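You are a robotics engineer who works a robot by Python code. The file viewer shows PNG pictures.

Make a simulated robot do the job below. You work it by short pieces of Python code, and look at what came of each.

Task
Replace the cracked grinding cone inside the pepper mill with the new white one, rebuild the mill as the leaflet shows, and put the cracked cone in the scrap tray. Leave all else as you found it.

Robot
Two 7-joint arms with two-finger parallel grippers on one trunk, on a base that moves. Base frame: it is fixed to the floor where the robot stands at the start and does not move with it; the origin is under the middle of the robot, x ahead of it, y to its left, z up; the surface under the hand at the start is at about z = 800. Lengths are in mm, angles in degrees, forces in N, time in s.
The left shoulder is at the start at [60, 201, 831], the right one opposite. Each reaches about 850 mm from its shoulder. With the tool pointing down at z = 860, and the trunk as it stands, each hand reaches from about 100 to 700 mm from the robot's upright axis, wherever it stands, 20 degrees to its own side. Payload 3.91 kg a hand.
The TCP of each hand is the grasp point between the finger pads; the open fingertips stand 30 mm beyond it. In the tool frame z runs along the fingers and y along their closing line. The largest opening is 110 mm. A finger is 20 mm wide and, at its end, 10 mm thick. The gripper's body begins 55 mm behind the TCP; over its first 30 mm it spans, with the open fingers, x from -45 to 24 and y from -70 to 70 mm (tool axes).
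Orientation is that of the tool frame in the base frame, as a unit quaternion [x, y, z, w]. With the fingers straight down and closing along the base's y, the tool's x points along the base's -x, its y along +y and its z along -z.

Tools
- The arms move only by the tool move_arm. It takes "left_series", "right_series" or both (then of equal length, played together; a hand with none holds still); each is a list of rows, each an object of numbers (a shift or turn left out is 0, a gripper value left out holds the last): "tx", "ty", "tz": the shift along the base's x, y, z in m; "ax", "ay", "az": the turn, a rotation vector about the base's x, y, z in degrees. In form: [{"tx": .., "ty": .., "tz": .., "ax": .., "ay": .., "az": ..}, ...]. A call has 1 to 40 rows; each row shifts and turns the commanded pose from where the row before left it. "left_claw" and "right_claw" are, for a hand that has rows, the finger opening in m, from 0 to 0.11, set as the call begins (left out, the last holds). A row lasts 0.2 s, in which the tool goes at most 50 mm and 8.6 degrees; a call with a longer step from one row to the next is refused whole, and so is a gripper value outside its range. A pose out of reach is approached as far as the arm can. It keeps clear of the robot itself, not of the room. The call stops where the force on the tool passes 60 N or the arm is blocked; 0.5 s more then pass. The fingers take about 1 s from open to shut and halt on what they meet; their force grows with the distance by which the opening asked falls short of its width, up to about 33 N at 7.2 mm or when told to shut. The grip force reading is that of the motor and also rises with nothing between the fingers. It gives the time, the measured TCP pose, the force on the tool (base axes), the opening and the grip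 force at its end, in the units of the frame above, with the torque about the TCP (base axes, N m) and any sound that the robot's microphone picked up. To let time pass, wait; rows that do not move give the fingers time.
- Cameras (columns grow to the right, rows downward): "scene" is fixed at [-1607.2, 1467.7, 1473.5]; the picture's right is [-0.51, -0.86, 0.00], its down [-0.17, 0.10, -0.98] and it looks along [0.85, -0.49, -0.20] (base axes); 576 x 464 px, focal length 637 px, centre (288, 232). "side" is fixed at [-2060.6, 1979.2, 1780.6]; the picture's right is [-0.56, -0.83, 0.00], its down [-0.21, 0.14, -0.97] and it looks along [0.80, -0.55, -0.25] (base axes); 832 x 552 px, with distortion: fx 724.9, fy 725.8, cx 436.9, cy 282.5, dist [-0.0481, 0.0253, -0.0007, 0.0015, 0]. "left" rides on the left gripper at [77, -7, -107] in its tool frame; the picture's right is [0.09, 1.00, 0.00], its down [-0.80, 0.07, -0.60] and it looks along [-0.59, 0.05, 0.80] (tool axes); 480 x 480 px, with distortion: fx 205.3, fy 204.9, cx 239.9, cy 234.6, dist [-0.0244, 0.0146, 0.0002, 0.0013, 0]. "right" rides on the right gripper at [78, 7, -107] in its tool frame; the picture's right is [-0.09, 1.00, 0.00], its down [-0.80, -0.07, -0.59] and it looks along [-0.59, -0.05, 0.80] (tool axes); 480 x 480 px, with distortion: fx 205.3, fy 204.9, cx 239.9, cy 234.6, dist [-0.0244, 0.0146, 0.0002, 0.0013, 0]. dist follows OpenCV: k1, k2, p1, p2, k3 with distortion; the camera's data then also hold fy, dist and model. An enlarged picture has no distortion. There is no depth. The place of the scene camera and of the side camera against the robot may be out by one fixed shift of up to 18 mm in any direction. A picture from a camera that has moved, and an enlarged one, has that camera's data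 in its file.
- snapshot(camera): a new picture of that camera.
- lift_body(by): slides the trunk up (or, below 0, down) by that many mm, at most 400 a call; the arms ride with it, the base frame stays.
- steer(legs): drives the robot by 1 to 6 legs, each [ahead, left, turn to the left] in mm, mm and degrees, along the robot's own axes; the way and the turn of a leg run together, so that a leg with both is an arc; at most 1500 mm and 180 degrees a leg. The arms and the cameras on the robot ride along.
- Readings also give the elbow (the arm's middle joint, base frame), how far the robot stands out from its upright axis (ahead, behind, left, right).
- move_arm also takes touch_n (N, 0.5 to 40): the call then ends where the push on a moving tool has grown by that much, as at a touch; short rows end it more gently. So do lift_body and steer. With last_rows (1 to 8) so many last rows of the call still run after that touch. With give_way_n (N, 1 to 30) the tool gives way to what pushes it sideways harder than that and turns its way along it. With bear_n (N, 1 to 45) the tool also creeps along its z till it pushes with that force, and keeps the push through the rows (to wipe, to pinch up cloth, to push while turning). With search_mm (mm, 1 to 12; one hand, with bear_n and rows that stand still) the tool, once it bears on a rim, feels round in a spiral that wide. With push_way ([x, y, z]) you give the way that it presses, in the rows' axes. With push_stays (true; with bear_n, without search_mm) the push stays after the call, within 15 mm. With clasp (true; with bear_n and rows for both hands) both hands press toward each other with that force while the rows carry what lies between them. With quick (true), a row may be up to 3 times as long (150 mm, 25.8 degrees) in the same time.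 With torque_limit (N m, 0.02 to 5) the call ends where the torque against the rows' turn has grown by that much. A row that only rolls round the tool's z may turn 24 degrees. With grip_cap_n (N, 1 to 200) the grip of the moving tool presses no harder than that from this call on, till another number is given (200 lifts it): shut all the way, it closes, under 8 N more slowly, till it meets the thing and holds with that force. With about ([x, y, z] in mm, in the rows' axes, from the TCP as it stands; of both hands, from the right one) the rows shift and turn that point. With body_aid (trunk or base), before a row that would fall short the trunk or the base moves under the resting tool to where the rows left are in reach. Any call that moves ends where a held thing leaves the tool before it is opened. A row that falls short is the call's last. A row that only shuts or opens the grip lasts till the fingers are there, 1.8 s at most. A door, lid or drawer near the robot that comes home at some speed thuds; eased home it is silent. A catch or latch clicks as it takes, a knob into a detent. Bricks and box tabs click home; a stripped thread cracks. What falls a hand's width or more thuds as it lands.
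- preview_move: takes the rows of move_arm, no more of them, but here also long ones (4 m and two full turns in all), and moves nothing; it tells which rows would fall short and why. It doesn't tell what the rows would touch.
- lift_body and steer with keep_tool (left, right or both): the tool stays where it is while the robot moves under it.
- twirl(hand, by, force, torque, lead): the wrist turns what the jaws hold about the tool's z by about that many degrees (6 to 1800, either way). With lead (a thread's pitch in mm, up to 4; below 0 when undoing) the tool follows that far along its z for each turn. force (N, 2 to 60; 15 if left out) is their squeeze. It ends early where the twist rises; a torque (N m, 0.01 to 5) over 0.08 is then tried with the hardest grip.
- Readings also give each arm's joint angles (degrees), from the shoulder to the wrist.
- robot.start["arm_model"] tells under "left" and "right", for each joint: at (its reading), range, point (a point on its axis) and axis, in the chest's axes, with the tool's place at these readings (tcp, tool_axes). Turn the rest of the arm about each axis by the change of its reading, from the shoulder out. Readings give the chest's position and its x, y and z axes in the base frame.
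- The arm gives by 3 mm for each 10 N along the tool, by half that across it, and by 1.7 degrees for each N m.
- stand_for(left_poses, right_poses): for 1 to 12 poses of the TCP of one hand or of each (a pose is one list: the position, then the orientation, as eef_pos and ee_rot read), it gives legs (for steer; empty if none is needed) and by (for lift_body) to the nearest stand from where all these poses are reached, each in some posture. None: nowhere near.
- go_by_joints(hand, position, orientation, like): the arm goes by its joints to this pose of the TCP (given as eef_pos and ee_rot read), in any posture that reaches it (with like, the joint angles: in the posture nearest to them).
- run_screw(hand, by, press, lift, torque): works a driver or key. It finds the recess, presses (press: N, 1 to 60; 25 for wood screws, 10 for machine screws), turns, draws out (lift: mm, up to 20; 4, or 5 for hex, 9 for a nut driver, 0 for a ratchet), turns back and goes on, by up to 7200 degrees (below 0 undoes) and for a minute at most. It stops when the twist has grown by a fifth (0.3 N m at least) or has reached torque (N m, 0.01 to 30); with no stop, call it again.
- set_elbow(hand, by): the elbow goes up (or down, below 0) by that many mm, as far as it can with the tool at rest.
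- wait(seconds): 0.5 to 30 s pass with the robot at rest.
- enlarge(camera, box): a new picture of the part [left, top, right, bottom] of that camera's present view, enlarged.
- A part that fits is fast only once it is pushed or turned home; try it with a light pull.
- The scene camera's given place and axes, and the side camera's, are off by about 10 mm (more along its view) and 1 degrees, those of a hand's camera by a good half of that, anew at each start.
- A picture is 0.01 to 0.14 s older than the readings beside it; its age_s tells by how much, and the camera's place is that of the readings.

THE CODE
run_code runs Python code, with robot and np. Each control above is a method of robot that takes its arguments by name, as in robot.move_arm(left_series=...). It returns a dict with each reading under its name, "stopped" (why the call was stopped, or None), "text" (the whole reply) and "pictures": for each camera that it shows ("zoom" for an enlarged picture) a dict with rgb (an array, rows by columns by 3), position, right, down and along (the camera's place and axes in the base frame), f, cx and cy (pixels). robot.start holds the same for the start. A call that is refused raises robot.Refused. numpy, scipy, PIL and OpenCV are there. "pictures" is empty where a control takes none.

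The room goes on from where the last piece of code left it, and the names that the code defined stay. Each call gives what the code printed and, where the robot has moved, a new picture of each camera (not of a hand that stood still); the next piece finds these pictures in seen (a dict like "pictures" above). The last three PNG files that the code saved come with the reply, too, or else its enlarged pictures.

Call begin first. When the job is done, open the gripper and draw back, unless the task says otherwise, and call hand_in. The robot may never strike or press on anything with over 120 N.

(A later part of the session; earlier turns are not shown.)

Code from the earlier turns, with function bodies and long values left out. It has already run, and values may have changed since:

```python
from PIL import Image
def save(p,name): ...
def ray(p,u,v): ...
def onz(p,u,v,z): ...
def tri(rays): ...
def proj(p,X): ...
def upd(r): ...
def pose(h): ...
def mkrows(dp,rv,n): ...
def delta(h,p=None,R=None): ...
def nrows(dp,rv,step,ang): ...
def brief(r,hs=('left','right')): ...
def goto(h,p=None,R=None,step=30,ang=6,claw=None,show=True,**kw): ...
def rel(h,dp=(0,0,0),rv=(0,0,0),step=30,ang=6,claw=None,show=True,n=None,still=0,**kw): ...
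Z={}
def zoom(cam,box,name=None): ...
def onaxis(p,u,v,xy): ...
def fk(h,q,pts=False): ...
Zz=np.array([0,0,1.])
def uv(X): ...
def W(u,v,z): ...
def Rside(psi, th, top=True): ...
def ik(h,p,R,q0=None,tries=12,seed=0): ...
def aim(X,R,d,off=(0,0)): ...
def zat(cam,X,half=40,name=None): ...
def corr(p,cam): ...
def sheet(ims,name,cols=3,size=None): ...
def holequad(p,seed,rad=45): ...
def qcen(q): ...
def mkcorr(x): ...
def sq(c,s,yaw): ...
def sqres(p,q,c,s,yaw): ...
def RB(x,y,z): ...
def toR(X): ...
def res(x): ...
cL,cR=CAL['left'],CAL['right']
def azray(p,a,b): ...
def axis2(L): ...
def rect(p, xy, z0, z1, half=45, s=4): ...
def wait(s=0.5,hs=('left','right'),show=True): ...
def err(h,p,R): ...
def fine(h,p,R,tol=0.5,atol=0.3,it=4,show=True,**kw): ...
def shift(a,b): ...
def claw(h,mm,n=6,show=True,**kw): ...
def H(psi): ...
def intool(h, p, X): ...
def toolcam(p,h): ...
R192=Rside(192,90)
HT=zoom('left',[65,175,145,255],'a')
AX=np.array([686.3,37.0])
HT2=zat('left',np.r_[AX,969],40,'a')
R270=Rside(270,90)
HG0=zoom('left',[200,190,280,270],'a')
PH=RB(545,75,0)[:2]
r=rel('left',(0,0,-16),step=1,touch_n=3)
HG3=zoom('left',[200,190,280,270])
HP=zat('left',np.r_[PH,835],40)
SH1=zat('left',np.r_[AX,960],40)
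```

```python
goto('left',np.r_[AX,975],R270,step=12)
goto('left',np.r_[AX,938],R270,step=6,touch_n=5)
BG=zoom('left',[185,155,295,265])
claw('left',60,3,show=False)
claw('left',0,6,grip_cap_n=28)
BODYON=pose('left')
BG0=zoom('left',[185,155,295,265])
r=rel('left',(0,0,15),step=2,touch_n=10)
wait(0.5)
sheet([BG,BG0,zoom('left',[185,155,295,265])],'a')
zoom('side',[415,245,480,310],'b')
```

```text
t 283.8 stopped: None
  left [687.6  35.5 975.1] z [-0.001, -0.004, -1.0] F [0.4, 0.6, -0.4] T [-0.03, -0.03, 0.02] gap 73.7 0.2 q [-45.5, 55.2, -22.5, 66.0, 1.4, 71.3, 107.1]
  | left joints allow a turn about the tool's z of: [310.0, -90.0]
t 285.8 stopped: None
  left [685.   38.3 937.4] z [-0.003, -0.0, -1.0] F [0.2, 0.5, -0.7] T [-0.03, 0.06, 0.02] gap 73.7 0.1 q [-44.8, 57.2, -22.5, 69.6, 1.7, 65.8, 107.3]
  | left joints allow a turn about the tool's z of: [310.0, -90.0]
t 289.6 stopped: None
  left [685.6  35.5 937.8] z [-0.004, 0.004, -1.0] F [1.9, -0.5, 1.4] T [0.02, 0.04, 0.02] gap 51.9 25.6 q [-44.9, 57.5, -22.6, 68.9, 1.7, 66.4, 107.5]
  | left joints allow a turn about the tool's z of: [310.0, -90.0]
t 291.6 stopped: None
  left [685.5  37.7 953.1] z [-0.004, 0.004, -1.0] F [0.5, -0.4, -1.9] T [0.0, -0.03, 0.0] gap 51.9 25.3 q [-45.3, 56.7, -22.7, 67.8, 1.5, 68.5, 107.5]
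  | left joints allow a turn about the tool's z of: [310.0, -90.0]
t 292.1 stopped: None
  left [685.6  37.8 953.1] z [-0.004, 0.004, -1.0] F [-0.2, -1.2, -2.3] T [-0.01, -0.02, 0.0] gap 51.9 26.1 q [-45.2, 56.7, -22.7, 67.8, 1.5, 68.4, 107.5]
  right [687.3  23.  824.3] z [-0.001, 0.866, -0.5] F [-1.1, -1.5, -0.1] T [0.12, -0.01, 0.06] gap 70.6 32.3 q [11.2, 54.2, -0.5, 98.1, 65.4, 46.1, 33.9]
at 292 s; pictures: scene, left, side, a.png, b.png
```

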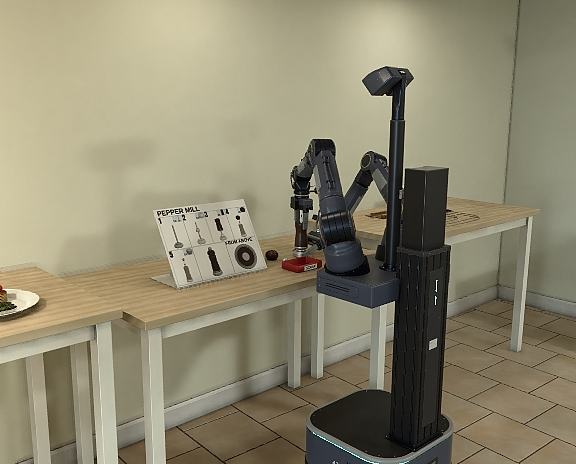

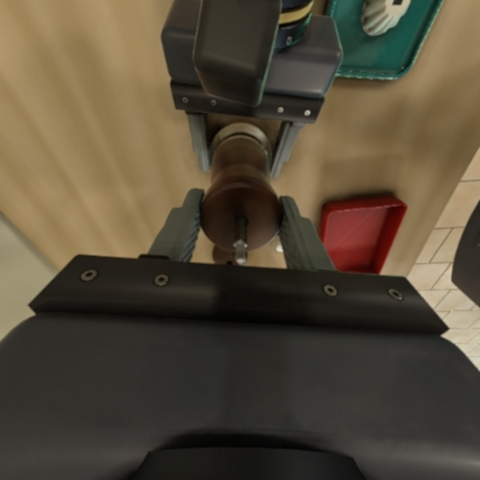

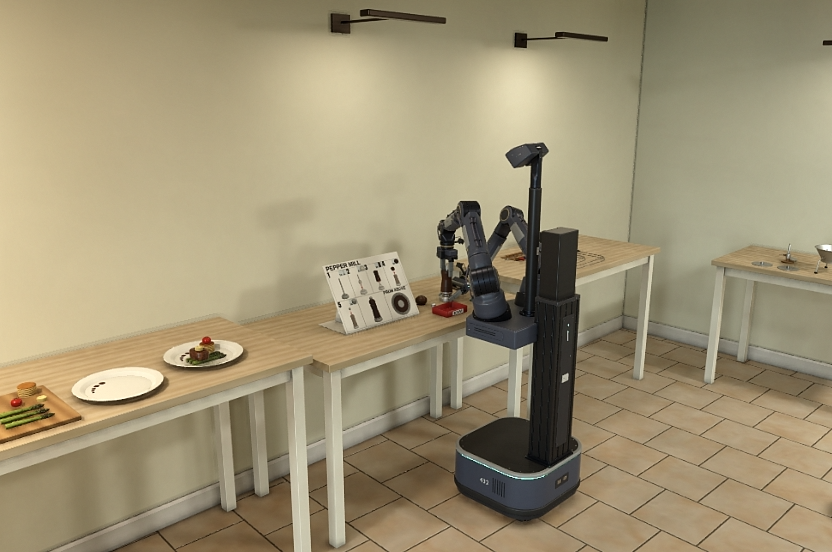

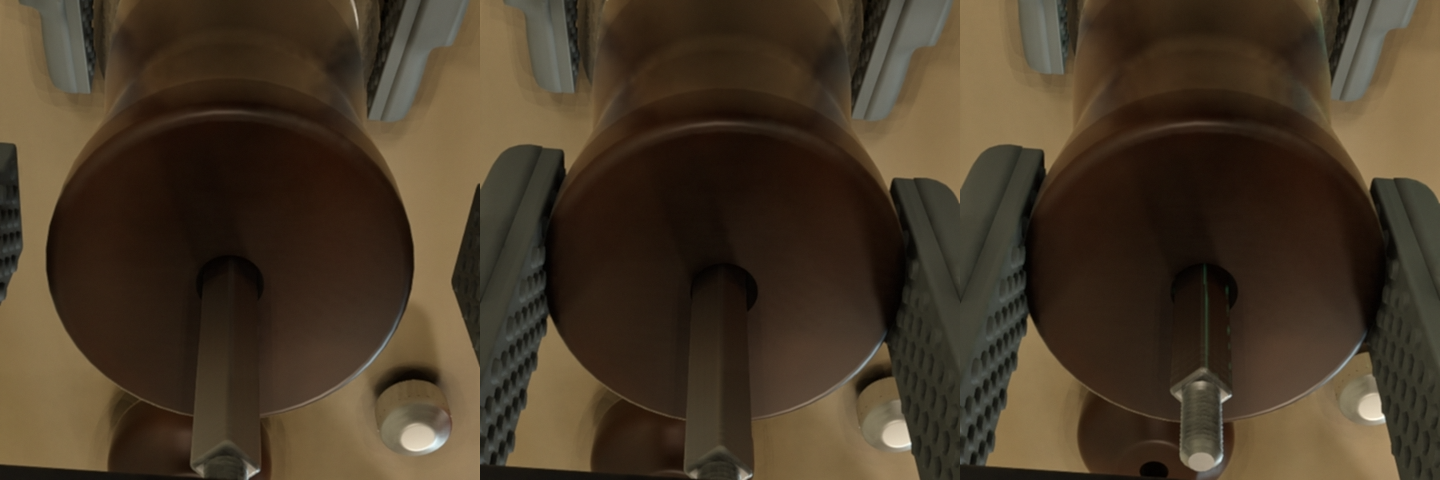

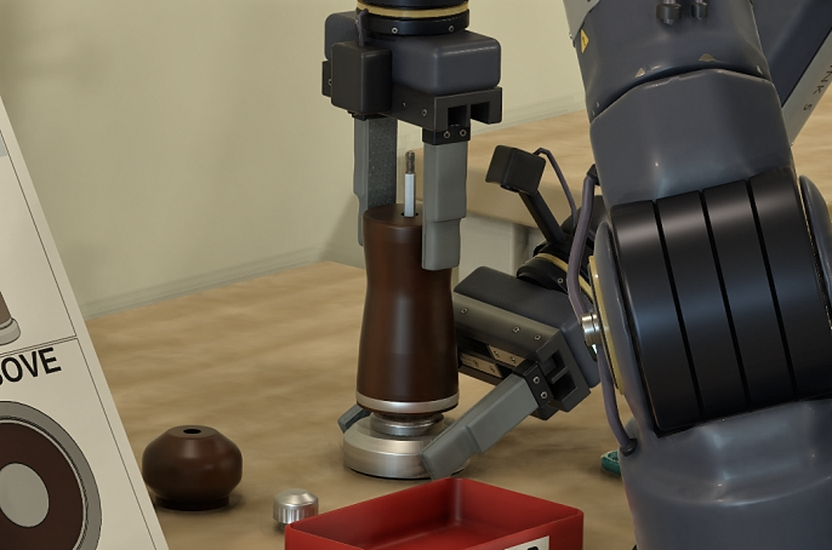

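```python
r=rel('left',(0,0,80),step=4,touch_n=8)
if not r['stopped']: r=rel('left',(0,0,90),step=4,touch_n=8)
zoom('side',[405,215,490,310],'b')
zat('right',np.r_[AX,830],45,'a')
```

```text
t 296.6 stopped: None
  left [ 685.7   35.2 1033.3] z [-0.004, 0.004, -1.0] F [-0.2, 0.4, -0.9] T [0.0, 0.0, 0.02] gap 51.9 26.4 q [-46.9, 52.6, -23.3, 59.8, 0.9, 80.7, 108.0]
  | left joints allow a turn about the tool's z of: [300.0, -80.0]
t 301.6 stopped: None
  left [ 685.    36.4 1122.3] z [-0.004, 0.004, -1.0] F [-0.3, 0.7, -2.1] T [0.01, -0.02, -0.02] gap 51.9 26.0 q [-46.9, 52.0, -23.3, 44.3, 0.7, 96.8, 108.1]
  | left joints allow a turn about the tool's z of: [300.0, -70.0]
at 302 s; pictures: scene, left, side, b.png, a.png
```

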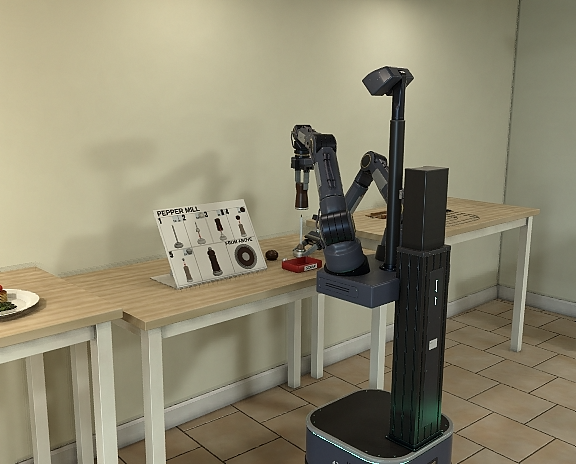

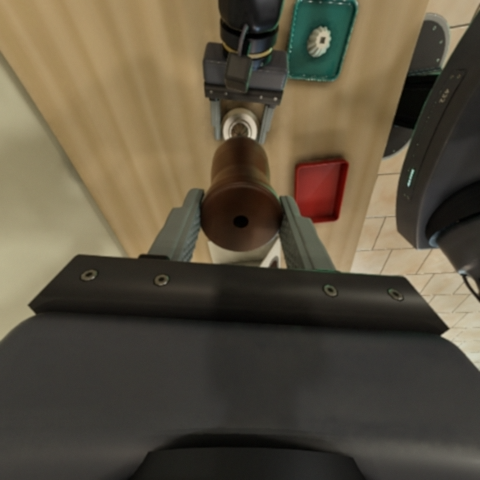

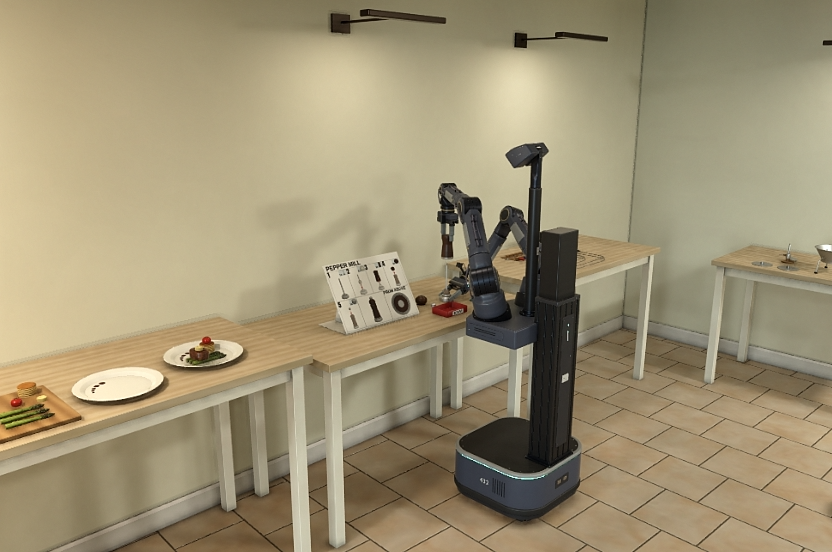

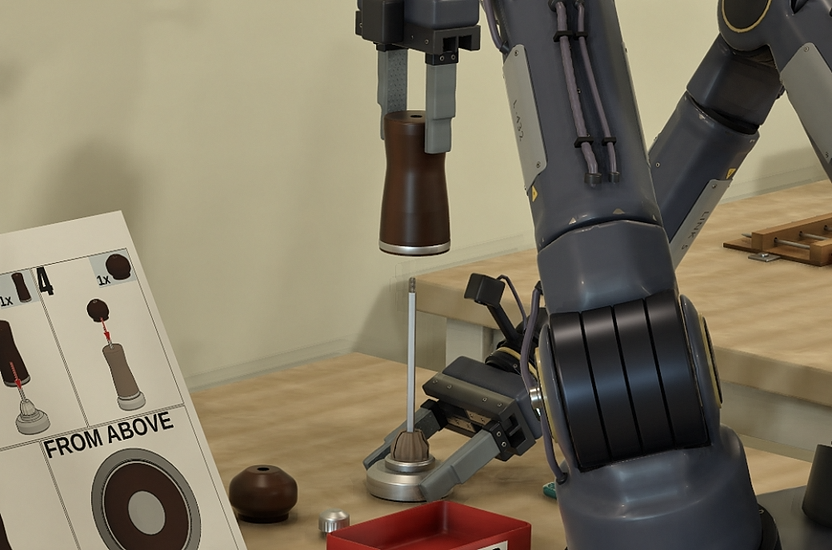

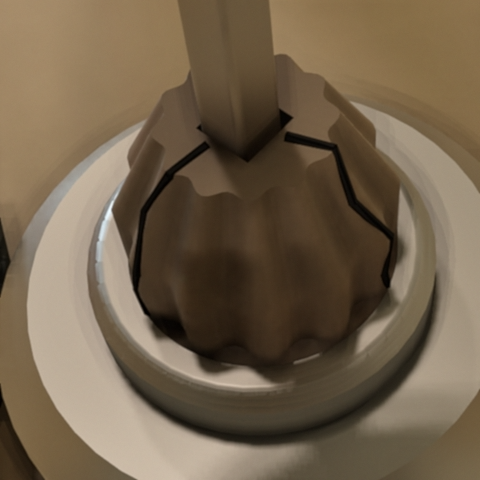

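```python
OLD0=Z['a']
PB=RB(620,15,0)[:2]; print(PB)
goto('left',RB(550,30,1115),R192,step=15,ang=6)
goto('left',RB(570,25,1010),R192,step=20)
goto('left',np.r_[PB,990],R192,step=15)
goto('left',np.r_[PB,928],R192,step=15)
r=rel('left',(0,0,-20),step=1,touch_n=3.5)
BG1=zoom('left',[185,155,295,265],'a')
zoom('side',[395,235,480,310],'b')
```

```text
[775.58 136.33]
t 304.7 stopped: None
  left [ 704.5  134.7 1117. ] z [-0.01, -0.003, -1.0] F [0.0, 0.6, -0.6] T [-0.02, 0.01, -0.05] gap 51.9 25.5 q [-32.3, 47.0, -9.8, 46.4, -10.8, 95.9, 24.6]
  | left joints allow a turn about the tool's z of: [210.0, -160.0]
t 306.5 stopped: None
  left [ 722.9  140.6 1008.7] z [0.008, -0.001, -1.0] F [0.0, -0.1, -0.9] T [0.01, 0.01, -0.01] gap 51.9 25.8 q [-28.9, 50.7, -9.9, 58.5, -11.1, 78.5, 24.4]
  | left joints allow a turn about the tool's z of: [210.0, -170.0]
t 307.7 stopped: None
  left [777.6 132.4 988.8] z [0.0, 0.0, -1.0] F [0.8, -0.1, -0.8] T [-0.01, -0.02, 0.01] gap 51.9 25.7 q [-26.1, 63.4, -9.3, 38.5, -10.3, 85.7, 22.2]
  | left joints allow a turn about the tool's z of: [200.0, -160.0]
t 309.2 stopped: None
  left [775.  136.7 927.3] z [-0.002, -0.0, -1.0] F [0.2, 0.7, -1.4] T [0.0, 0.0, 0.01] gap 51.9 26.1 q [-24.4, 65.0, -9.6, 46.2, -10.5, 76.2, 22.8]
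  | left joints allow a turn about the tool's z of: [210.0, -160.0]
t 312.9 stopped: stopped in row 16 (left hand): the force on the tool changed by as much as was asked; the commanded pose now lies on the row's line, as far along as the tool got
  left [775.9 137.3 916. ] z [-0.002, 0.002, -1.0] F [0.1, -0.6, 0.5] T [0.06, 0.04, 0.04] gap 51.9 26.0 q [-24.2, 66.0, -9.7, 46.3, -10.5, 75.1, 23.0]
  | left joints allow a turn about the tool's z of: [210.0, -160.0]
  | stopped in row 16 (left hand): the force on the tool changed by as much as was asked; the commanded pose now lies on the row's line, as far along as the tool got
at 313 s; pictures: scene, left, side, a.png, b.png
```

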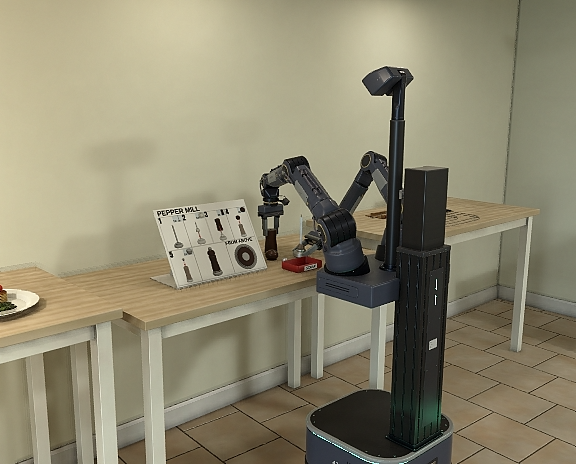

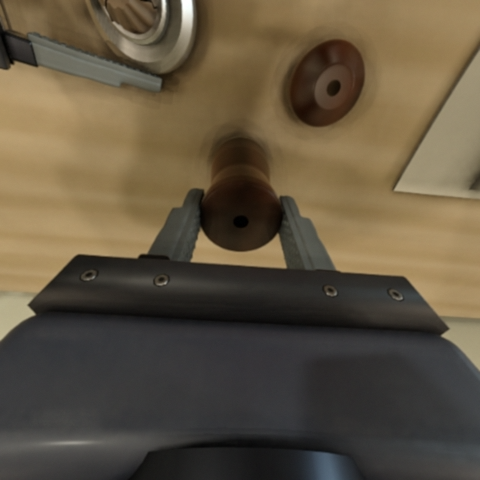

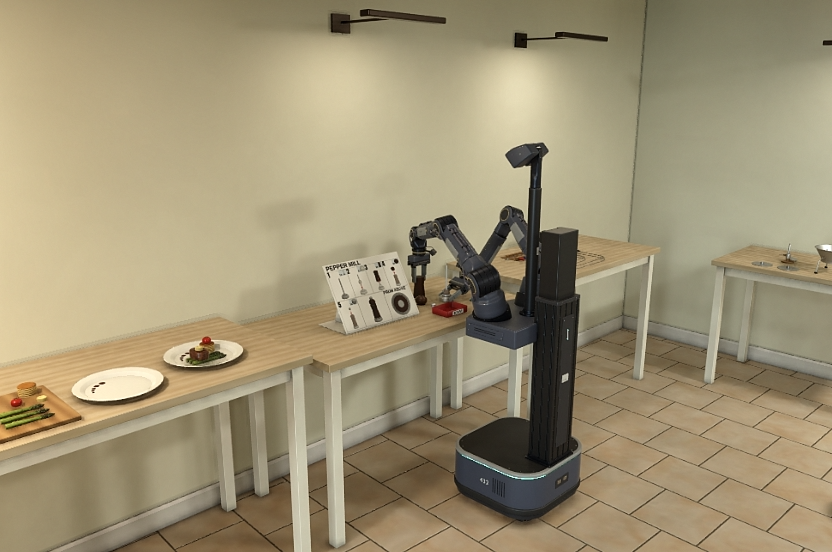

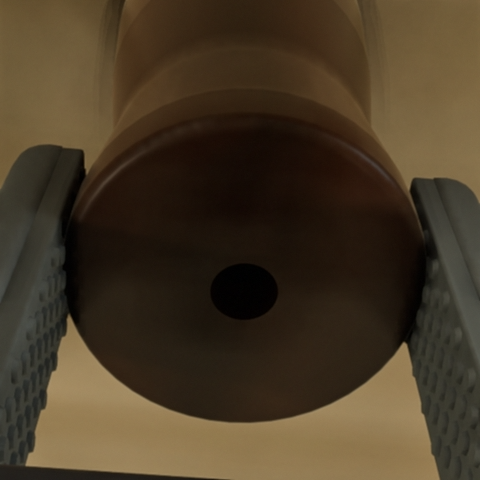

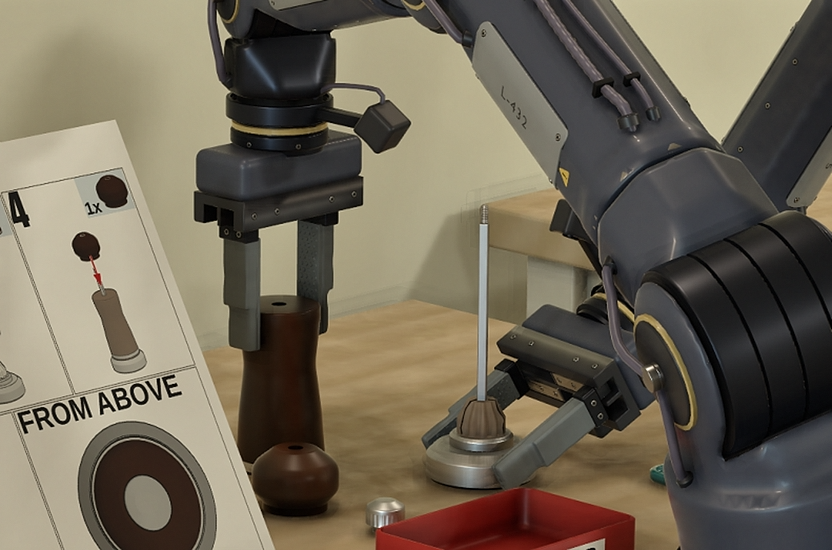

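```python
claw('left',76,5)
PBODY=pose('left')
BG2=zoom('left',[185,155,295,265])
rel('left',(0,0,80),step=15)
goto('left',RB(540,30,1060),R192,step=20)
R=Rside(150,90)
goto('left',np.r_[AX,1040]+H(150)*60,R,step=20)
T1=zat('left',np.r_[AX,972],40); O1=zat('left',np.r_[AX,835],40)
sheet([BG2,T1,O1],'a')
```

```text
t 314.5 stopped: None
  left [774.9 136.1 915.8] z [-0.002, 0.004, -1.0] F [-0.5, -0.5, 0.3] T [-0.02, 0.0, -0.04] gap 75.9 0.0 q [-24.3, 65.9, -9.7, 46.6, -10.5, 75.0, 23.1]
  | left joints allow a turn about the tool's z of: [210.0, -160.0]
t 316.1 stopped: None
  left [774.9 134.2 996.4] z [-0.004, 0.004, -1.0] F [-0.9, 0.1, -1.0] T [-0.01, -0.01, 0.04] gap 75.9 0.1 q [-26.1, 63.3, -9.5, 37.5, -10.3, 87.1, 22.4]
  | left joints allow a turn about the tool's z of: [200.0, -160.0]
t 317.6 stopped: None
  left [ 694.9  135.2 1059.1] z [0.002, 0.0, -1.0] F [-0.9, -0.7, 0.8] T [-0.01, 0.01, -0.03] gap 75.9 0.0 q [-31.9, 44.6, -10.0, 60.7, -11.5, 83.6, 25.8]
  | left joints allow a turn about the tool's z of: [210.0, -170.0]
t 319.4 stopped: None
  left [ 632.2   67.3 1041.7] z [-0.003, -0.003, -1.0] F [0.4, 0.1, -0.3] T [0.0, 0.01, -0.03] gap 75.9 0.0 q [-35.2, 39.3, 0.1, 76.4, -16.7, 76.7, -1.5]
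  | left joints allow a turn about the tool's z of: [190.0, -220.0]
at 319 s; pictures: scene, left, side, a.png
```

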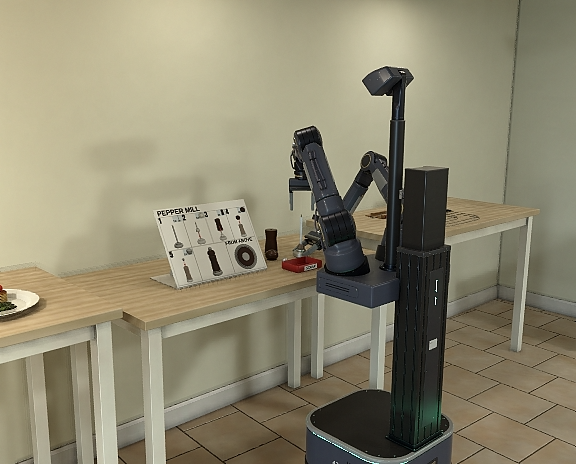

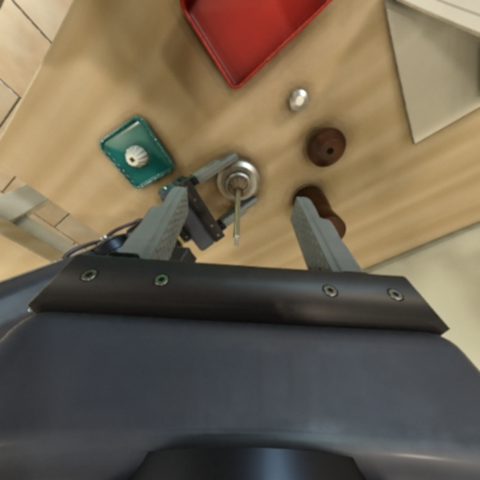

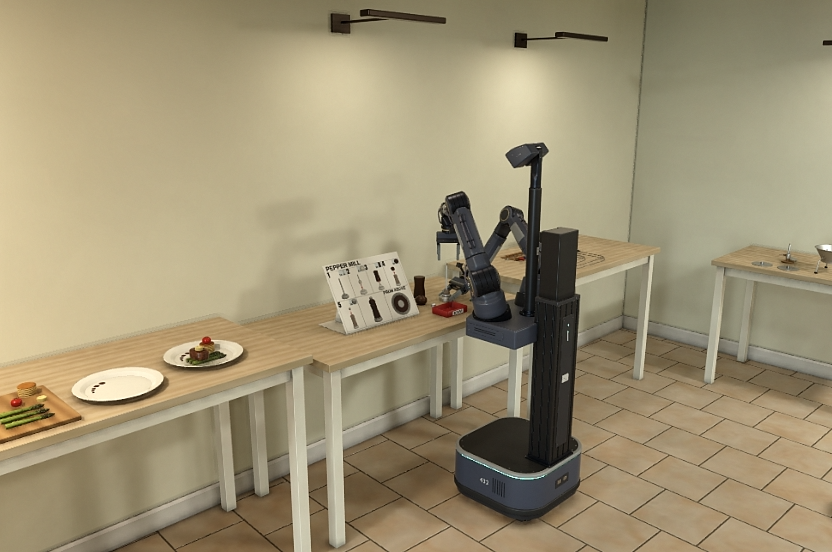

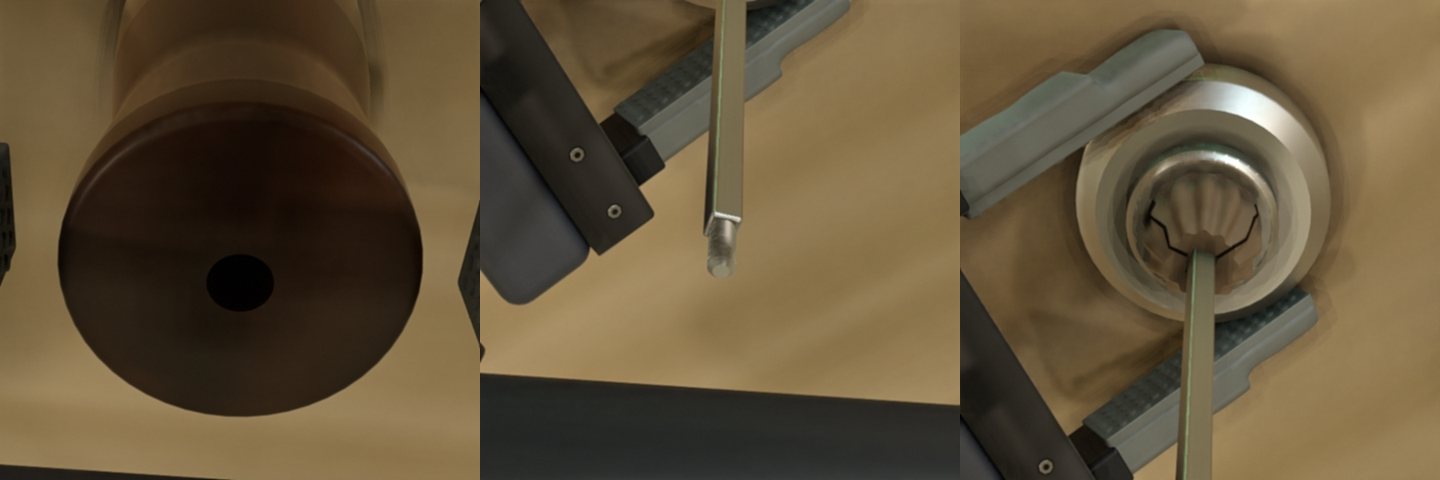

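```python
def yaw3(p,pts,z):
    P=[onz(p,*q,z) for q in pts]; o=[]
    for a,b in zip(P[:-1],P[1:]): d=b-a; o.append((round(float(np.degrees(np.arctan2(d[1],d[0]))%90),1),round(float(np.linalg.norm(d)),1)))
    d=P[-1]-P[0]; o.append(('diag',round(float((np.degrees(np.arctan2(d[1],d[0]))+45)%90),1),round(float(np.linalg.norm(d)),1),((P[0]+P[-1])/2).round(1).tolist()))
    return o
print(yaw3(cL(HG0),[(213,241),(248,212),(284,241)],968))
print(yaw3(cL(SH1),[(226,257),(253,233),(280,260)],968))
print(yaw3(cL(T1),[(225,234),(234,212),(263,217)],968))
print('old bore',yaw3(cR(OLD0),[(197,127),(247,162),(293,118)],846))
print('tip',tri([ray(cL(T1),240,269),ray(cL(SH1),252,293),ray(cL(HT2),233,250),ray(cL(HG0),247,316),ray(cL(HT),172,251)]))
Image.fromarray(rect(cL(O1),AX,780,880)).save('a.png')
claw('right',76,3,show=False); claw('right',90,4)
rel('right',(0,0,22),step=6)
T2=zat('left',np.r_[AX,972],40); print(shift(T1,T2), onz(cL(T2),240,269,979))
O2=zat('right',np.r_[AX,835],45,'b')
sheet([T1,T2],'c',2)
```

```text
[(50.4, 5.0), (51.5, 5.0), ('diag', 50.7, 7.2, [684.0, 35.1, 968.0])]
[(48.0, 5.4), (49.1, 5.7), ('diag', 47.0, 7.9, [684.8, 36.1, 968.0])]
[(46.4, 5.2), (53.6, 5.3), ('diag', 49.8, 7.9, [686.1, 37.9, 968.0])]
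old bore [(45.0, 7.5), (45.5, 7.4), ('diag', 45.0, 10.5, [688.6, 41.4, 846.0])]
tip (array([685.55,  36.52, 979.63]), [1.14, 0.75, 0.93, 1.74, 1.48])
t 322.0 stopped: None
  right [687.6  23.5 824.7] z [-0.003, 0.867, -0.498] F [-1.4, 0.0, -0.2] T [-0.01, -0.02, 0.02] gap 89.9 0.0 q [11.1, 54.3, -0.6, 97.9, 65.3, 46.2, 34.2]
  | right joints allow a turn about the tool's z of: [140.0, -300.0]
t 323.1 stopped: None
  right [688.2  23.  845.3] z [-0.006, 0.867, -0.499] F [-0.6, -0.6, -0.5] T [-0.03, -0.02, -0.02] gap 89.9 0.0 q [9.9, 51.3, -0.9, 98.9, 64.5, 46.7, 36.9]
  | right joints allow a turn about the tool's z of: [140.0, -300.0]
[8.38 2.43] [686.68  36.54 979.  ]
at 323 s; pictures: scene, right, side, a.png, b.png, c.png
```

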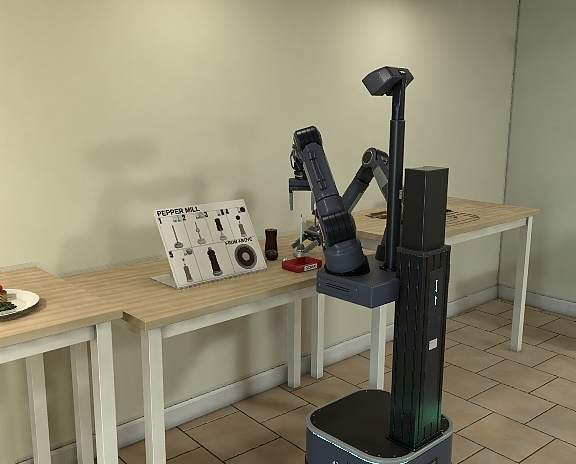

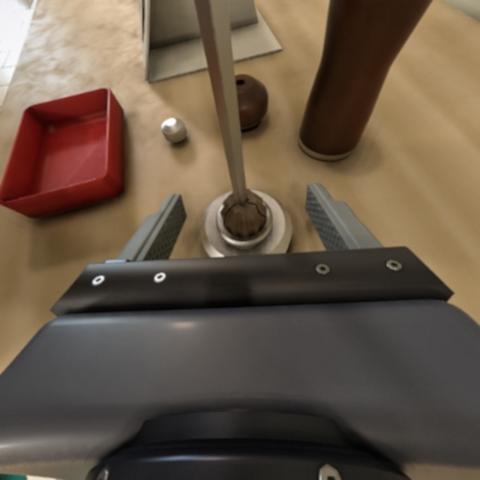

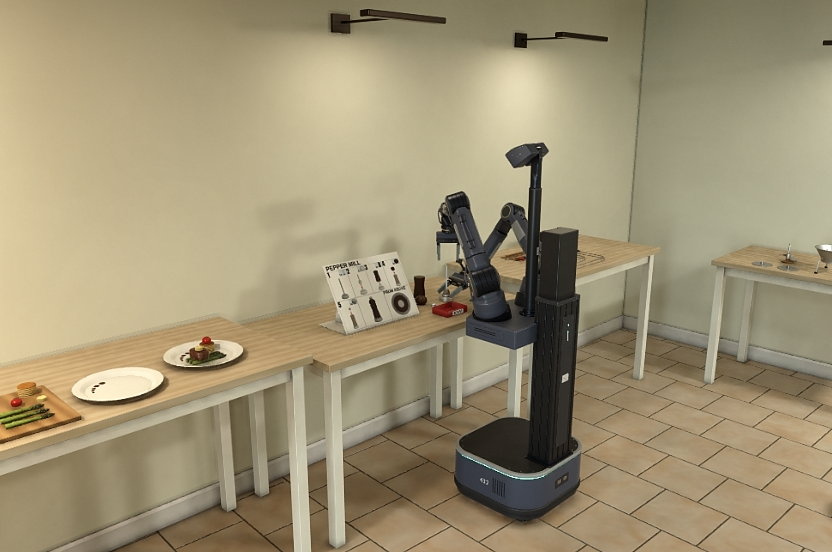

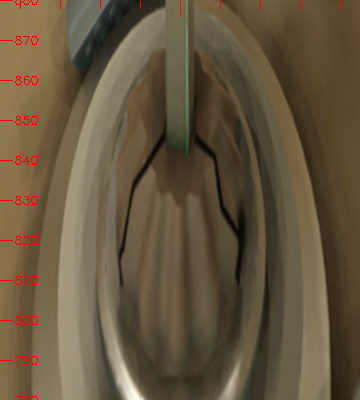

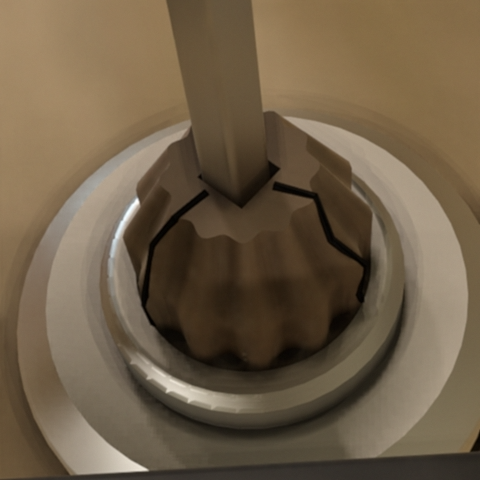

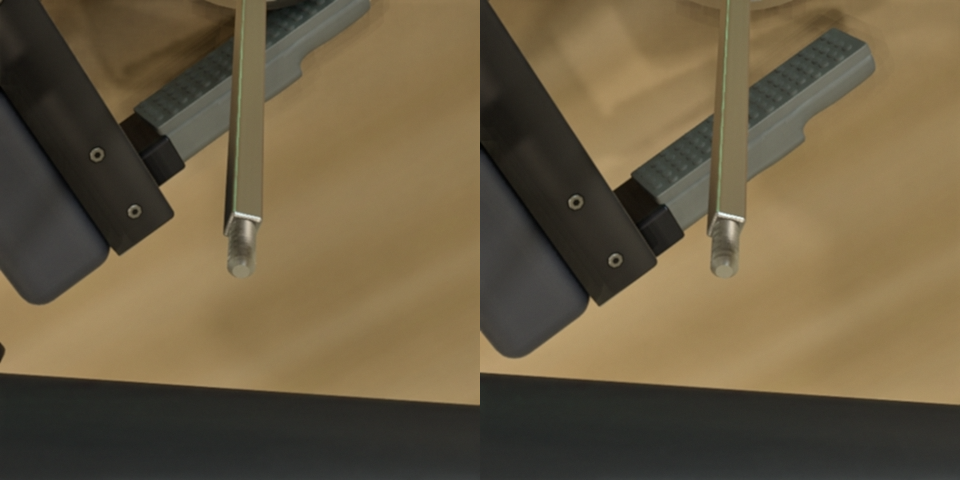

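```python
AX=np.array([686.3,37.2])
Rc=Rside(78,26)
PC=np.r_[AX,849]-H(78)*16.5
goto('right',PC+Zz*12,Rc,step=6,ang=3)
claw('right',36,4,show=False)
goto('right',PC+Zz*6,Rc,step=3)
O3=zat('right',np.r_[AX,840],45,'a')
r=rel('right',(0,0,-12),step=1,touch_n=3)
O4=zat('right',np.r_[AX,840],45,'c')
zoom('side',[425,270,470,310],'b')
```

```text
t 324.4 stopped: None
  right [682.7  20.3 862.4] z [0.186, 0.879, -0.439] F [0.2, -0.1, -0.6] T [0.01, 0.0, 0.0] gap 89.9 0.0 q [15.6, 47.5, 6.0, 108.9, 82.6, 39.0, 23.2]
  | right joints allow a turn about the tool's z of: [150.0, -320.0]
t 327.2 stopped: None
  right [681.2  23.3 855.3] z [0.19, 0.881, -0.433] F [0.7, 0.8, -0.7] T [-0.01, -0.01, 0.01] gap 35.7 0.0 q [16.3, 49.0, 6.4, 108.7, 84.0, 39.0, 20.7]
  | right joints allow a turn about the tool's z of: [150.0, -320.0]
t 328.7 stopped: stopped in row 5 (right hand): the force on the tool changed by as much as was asked; the commanded pose now lies on the row's line, as far along as the tool got
  right [681.7  22.2 852.7] z [0.189, 0.882, -0.432] F [-0.3, 0.1, 0.3] T [0.03, 0.0, 0.05] gap 35.7 0.0 q [16.4, 49.3, 6.4, 108.5, 84.0, 39.0, 20.5]
  | right joints allow a turn about the tool's z of: [150.0, -320.0]
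  | stopped in row 5 (right hand): the force on the tool changed by as much as was asked; the commanded pose now lies on the row's line, as far along as the tool got
at 329 s; pictures: scene, right, side, a.png, c.png, b.png
```

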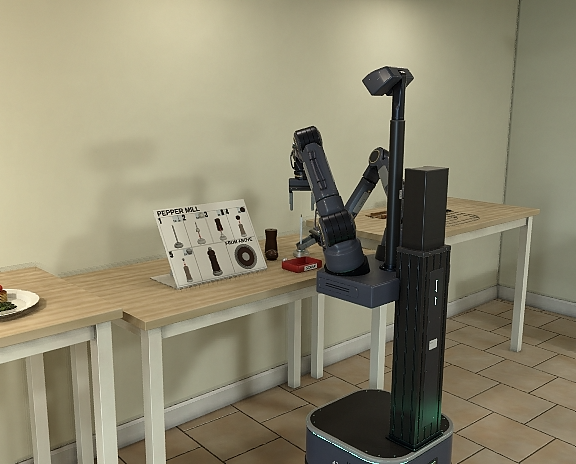

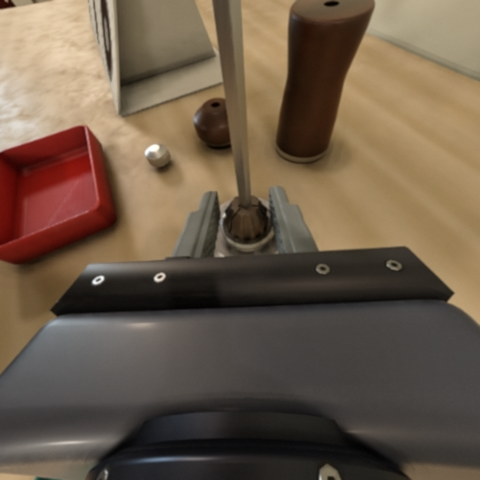

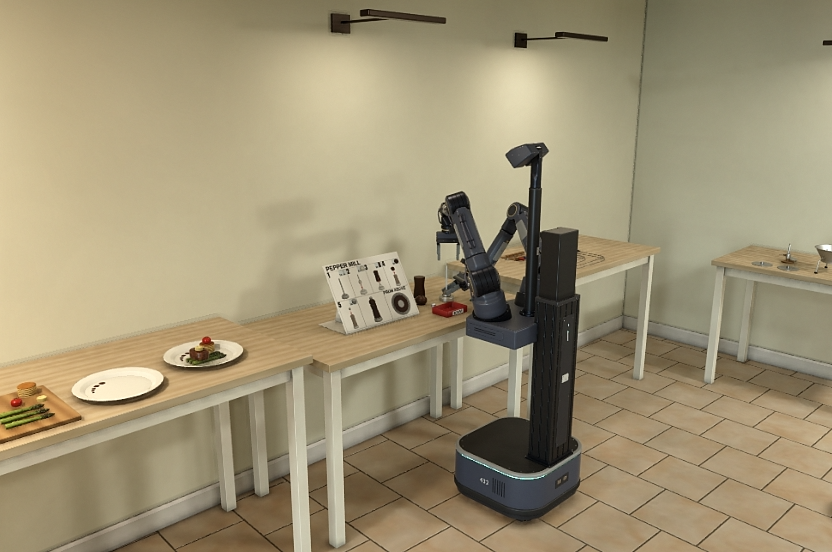

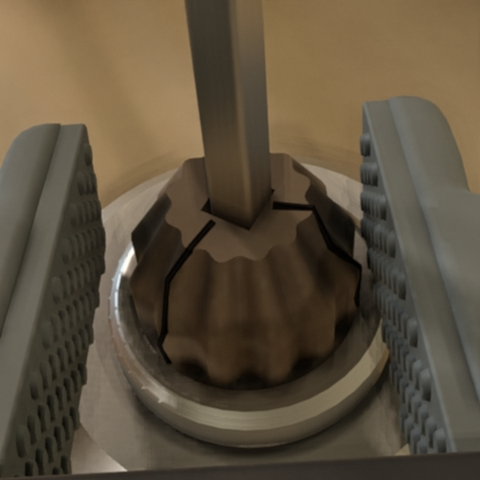

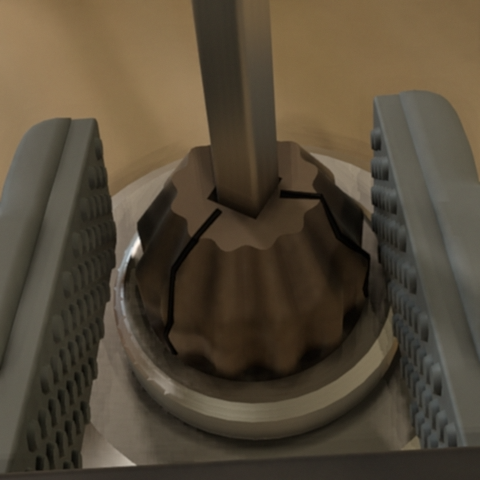

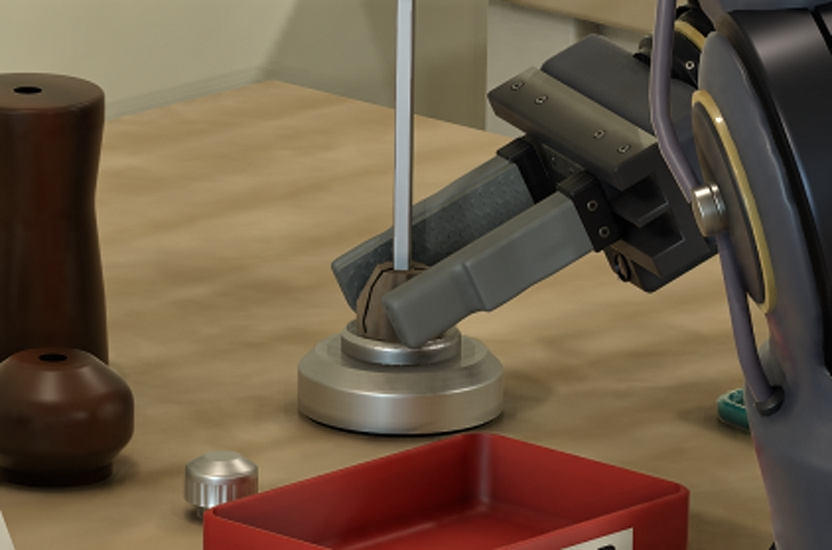

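```python
claw('right',0,7,grip_cap_n=16)
OLDON=pose('right')
BOXC=[202,175,292,265]
O5=zoom('right',BOXC)
r=rel('right',(0,0,12),step=2,touch_n=5)
O6=zoom('right',BOXC)
sheet([O5,O6],'a',2)
zoom('side',[425,270,470,310],'b')
```

```text
t 330.6 stopped: None
  right [683.6  22.5 851.4] z [0.19, 0.882, -0.431] F [2.6, -0.6, 2.7] T [0.05, 0.01, -0.05] gap 30.2 15.6 q [16.6, 49.4, 6.5, 108.5, 84.2, 39.1, 20.3]
  | right joints allow a turn about the tool's z of: [150.0, -320.0]
t 332.1 stopped: None
  right [681.7  22.9 864.5] z [0.193, 0.882, -0.431] F [2.7, 0.2, -1.7] T [0.01, -0.03, -0.04] gap 30.2 15.4 q [16.0, 47.3, 6.5, 109.3, 83.5, 38.9, 22.2]
  | right joints allow a turn about the tool's z of: [150.0, -320.0]
at 332 s; pictures: scene, right, side, a.png, b.png
```

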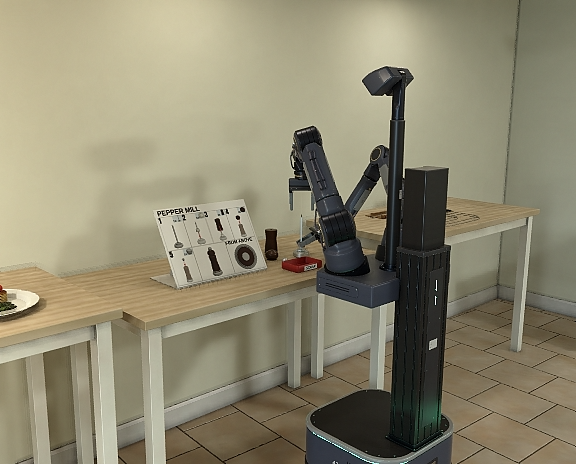

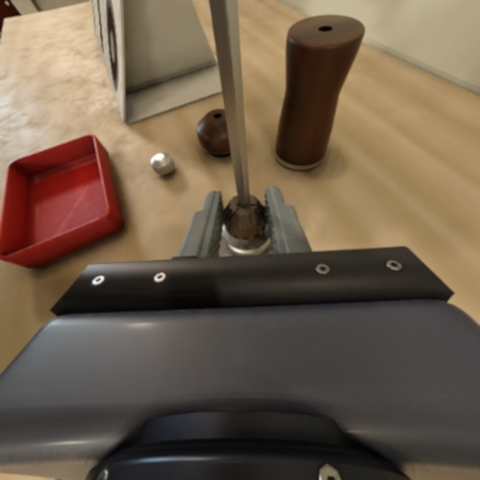

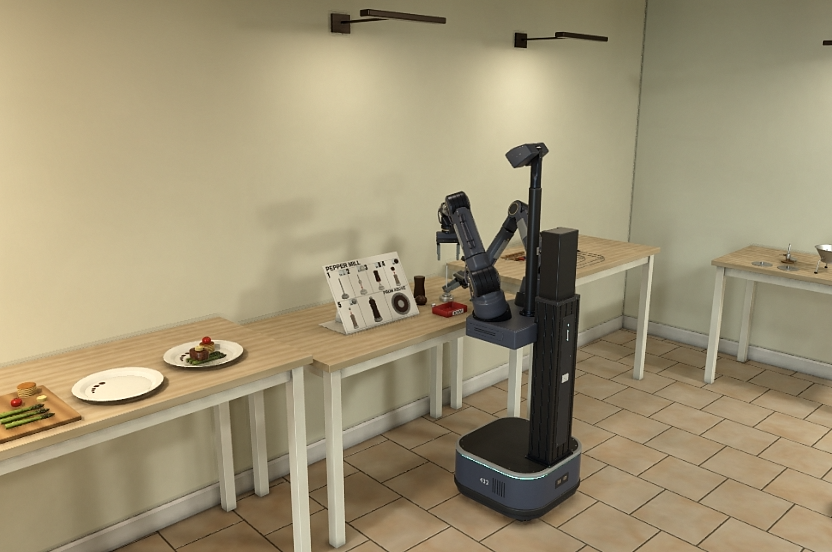

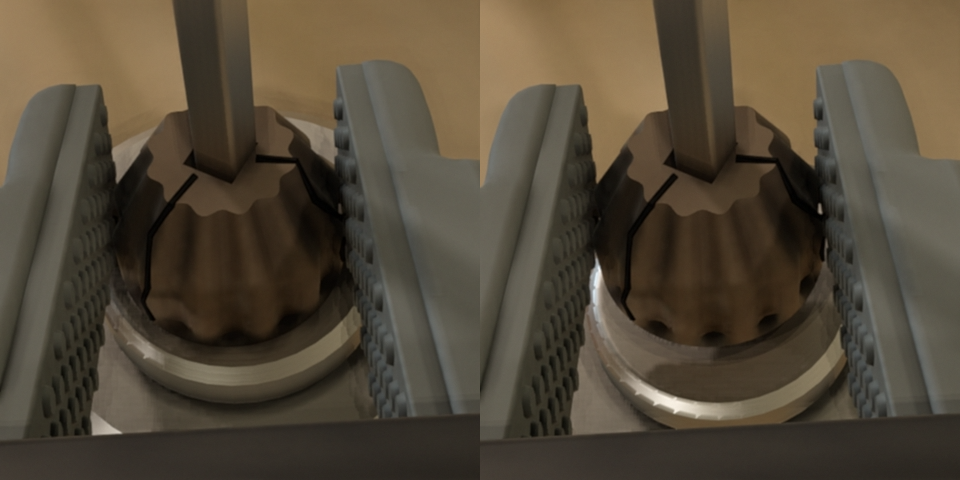

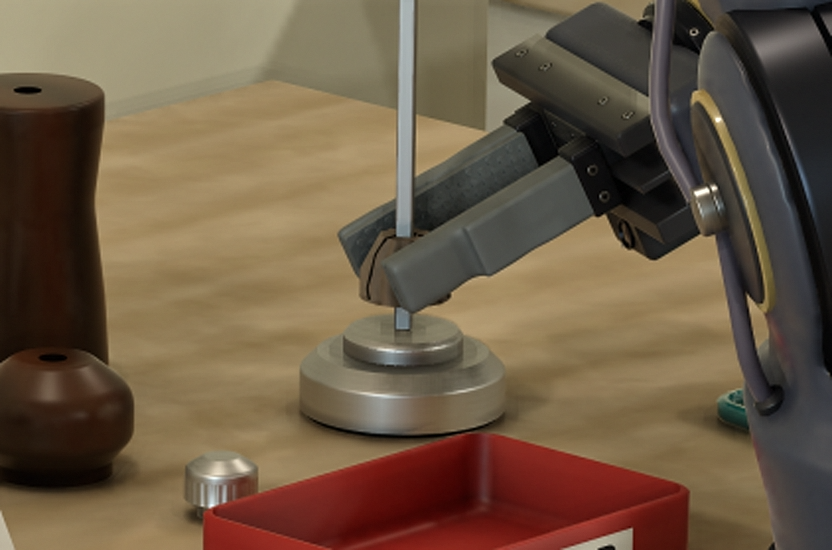

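```python
goto('left',RB(420,170,1200),Rside(170,90),step=30)
rel('right',(0.7,0,20),step=4,touch_n=5)
rel('right',(0,0,40),step=4,touch_n=5)
r=rel('right',(0,0,40),step=4,touch_n=5)
O7=zoom('right',BOXC,'a')
zoom('side',[415,240,480,310],'b')
```

```text
t 334.4 stopped: None
  left [ 544.5  246.9 1201.3] z [-0.004, -0.002, -1.0] F [-0.4, -0.3, -0.2] T [-0.01, 0.0, 0.01] gap 75.9 0.0 q [-28.6, 13.7, -6.0, 73.8, -17.2, 100.1, -1.5]
  | left joints allow a turn about the tool's z of: [170.0, -180.0]
t 335.9 stopped: None
  right [682.1  22.3 882.9] z [0.191, 0.881, -0.433] F [-1.6, -1.5, -0.3] T [0.01, -0.02, 0.04] gap 30.2 15.7 q [14.8, 44.3, 6.4, 109.7, 81.6, 39.0, 26.3]
  | right joints allow a turn about the tool's z of: [140.0, -320.0]
t 338.4 stopped: None
  right [681.8  21.9 924.2] z [0.191, 0.879, -0.437] F [0.0, -1.7, -0.9] T [-0.04, -0.03, 0.0] gap 30.2 15.6 q [12.3, 38.1, 5.9, 110.6, 77.8, 39.3, 34.7]
  | right joints allow a turn about the tool's z of: [140.0, -330.0]
t 340.8 stopped: None
  right [681.7  25.1 964.2] z [0.19, 0.88, -0.436] F [-0.4, -1.4, -1.5] T [-0.06, -0.01, -0.01] gap 30.2 15.4 q [9.5, 32.3, 5.2, 110.4, 73.4, 40.0, 43.8]
  | right joints allow a turn about the tool's z of: [130.0, -330.0]
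at 341 s; pictures: scene, right, left, side, a.png, b.png
```

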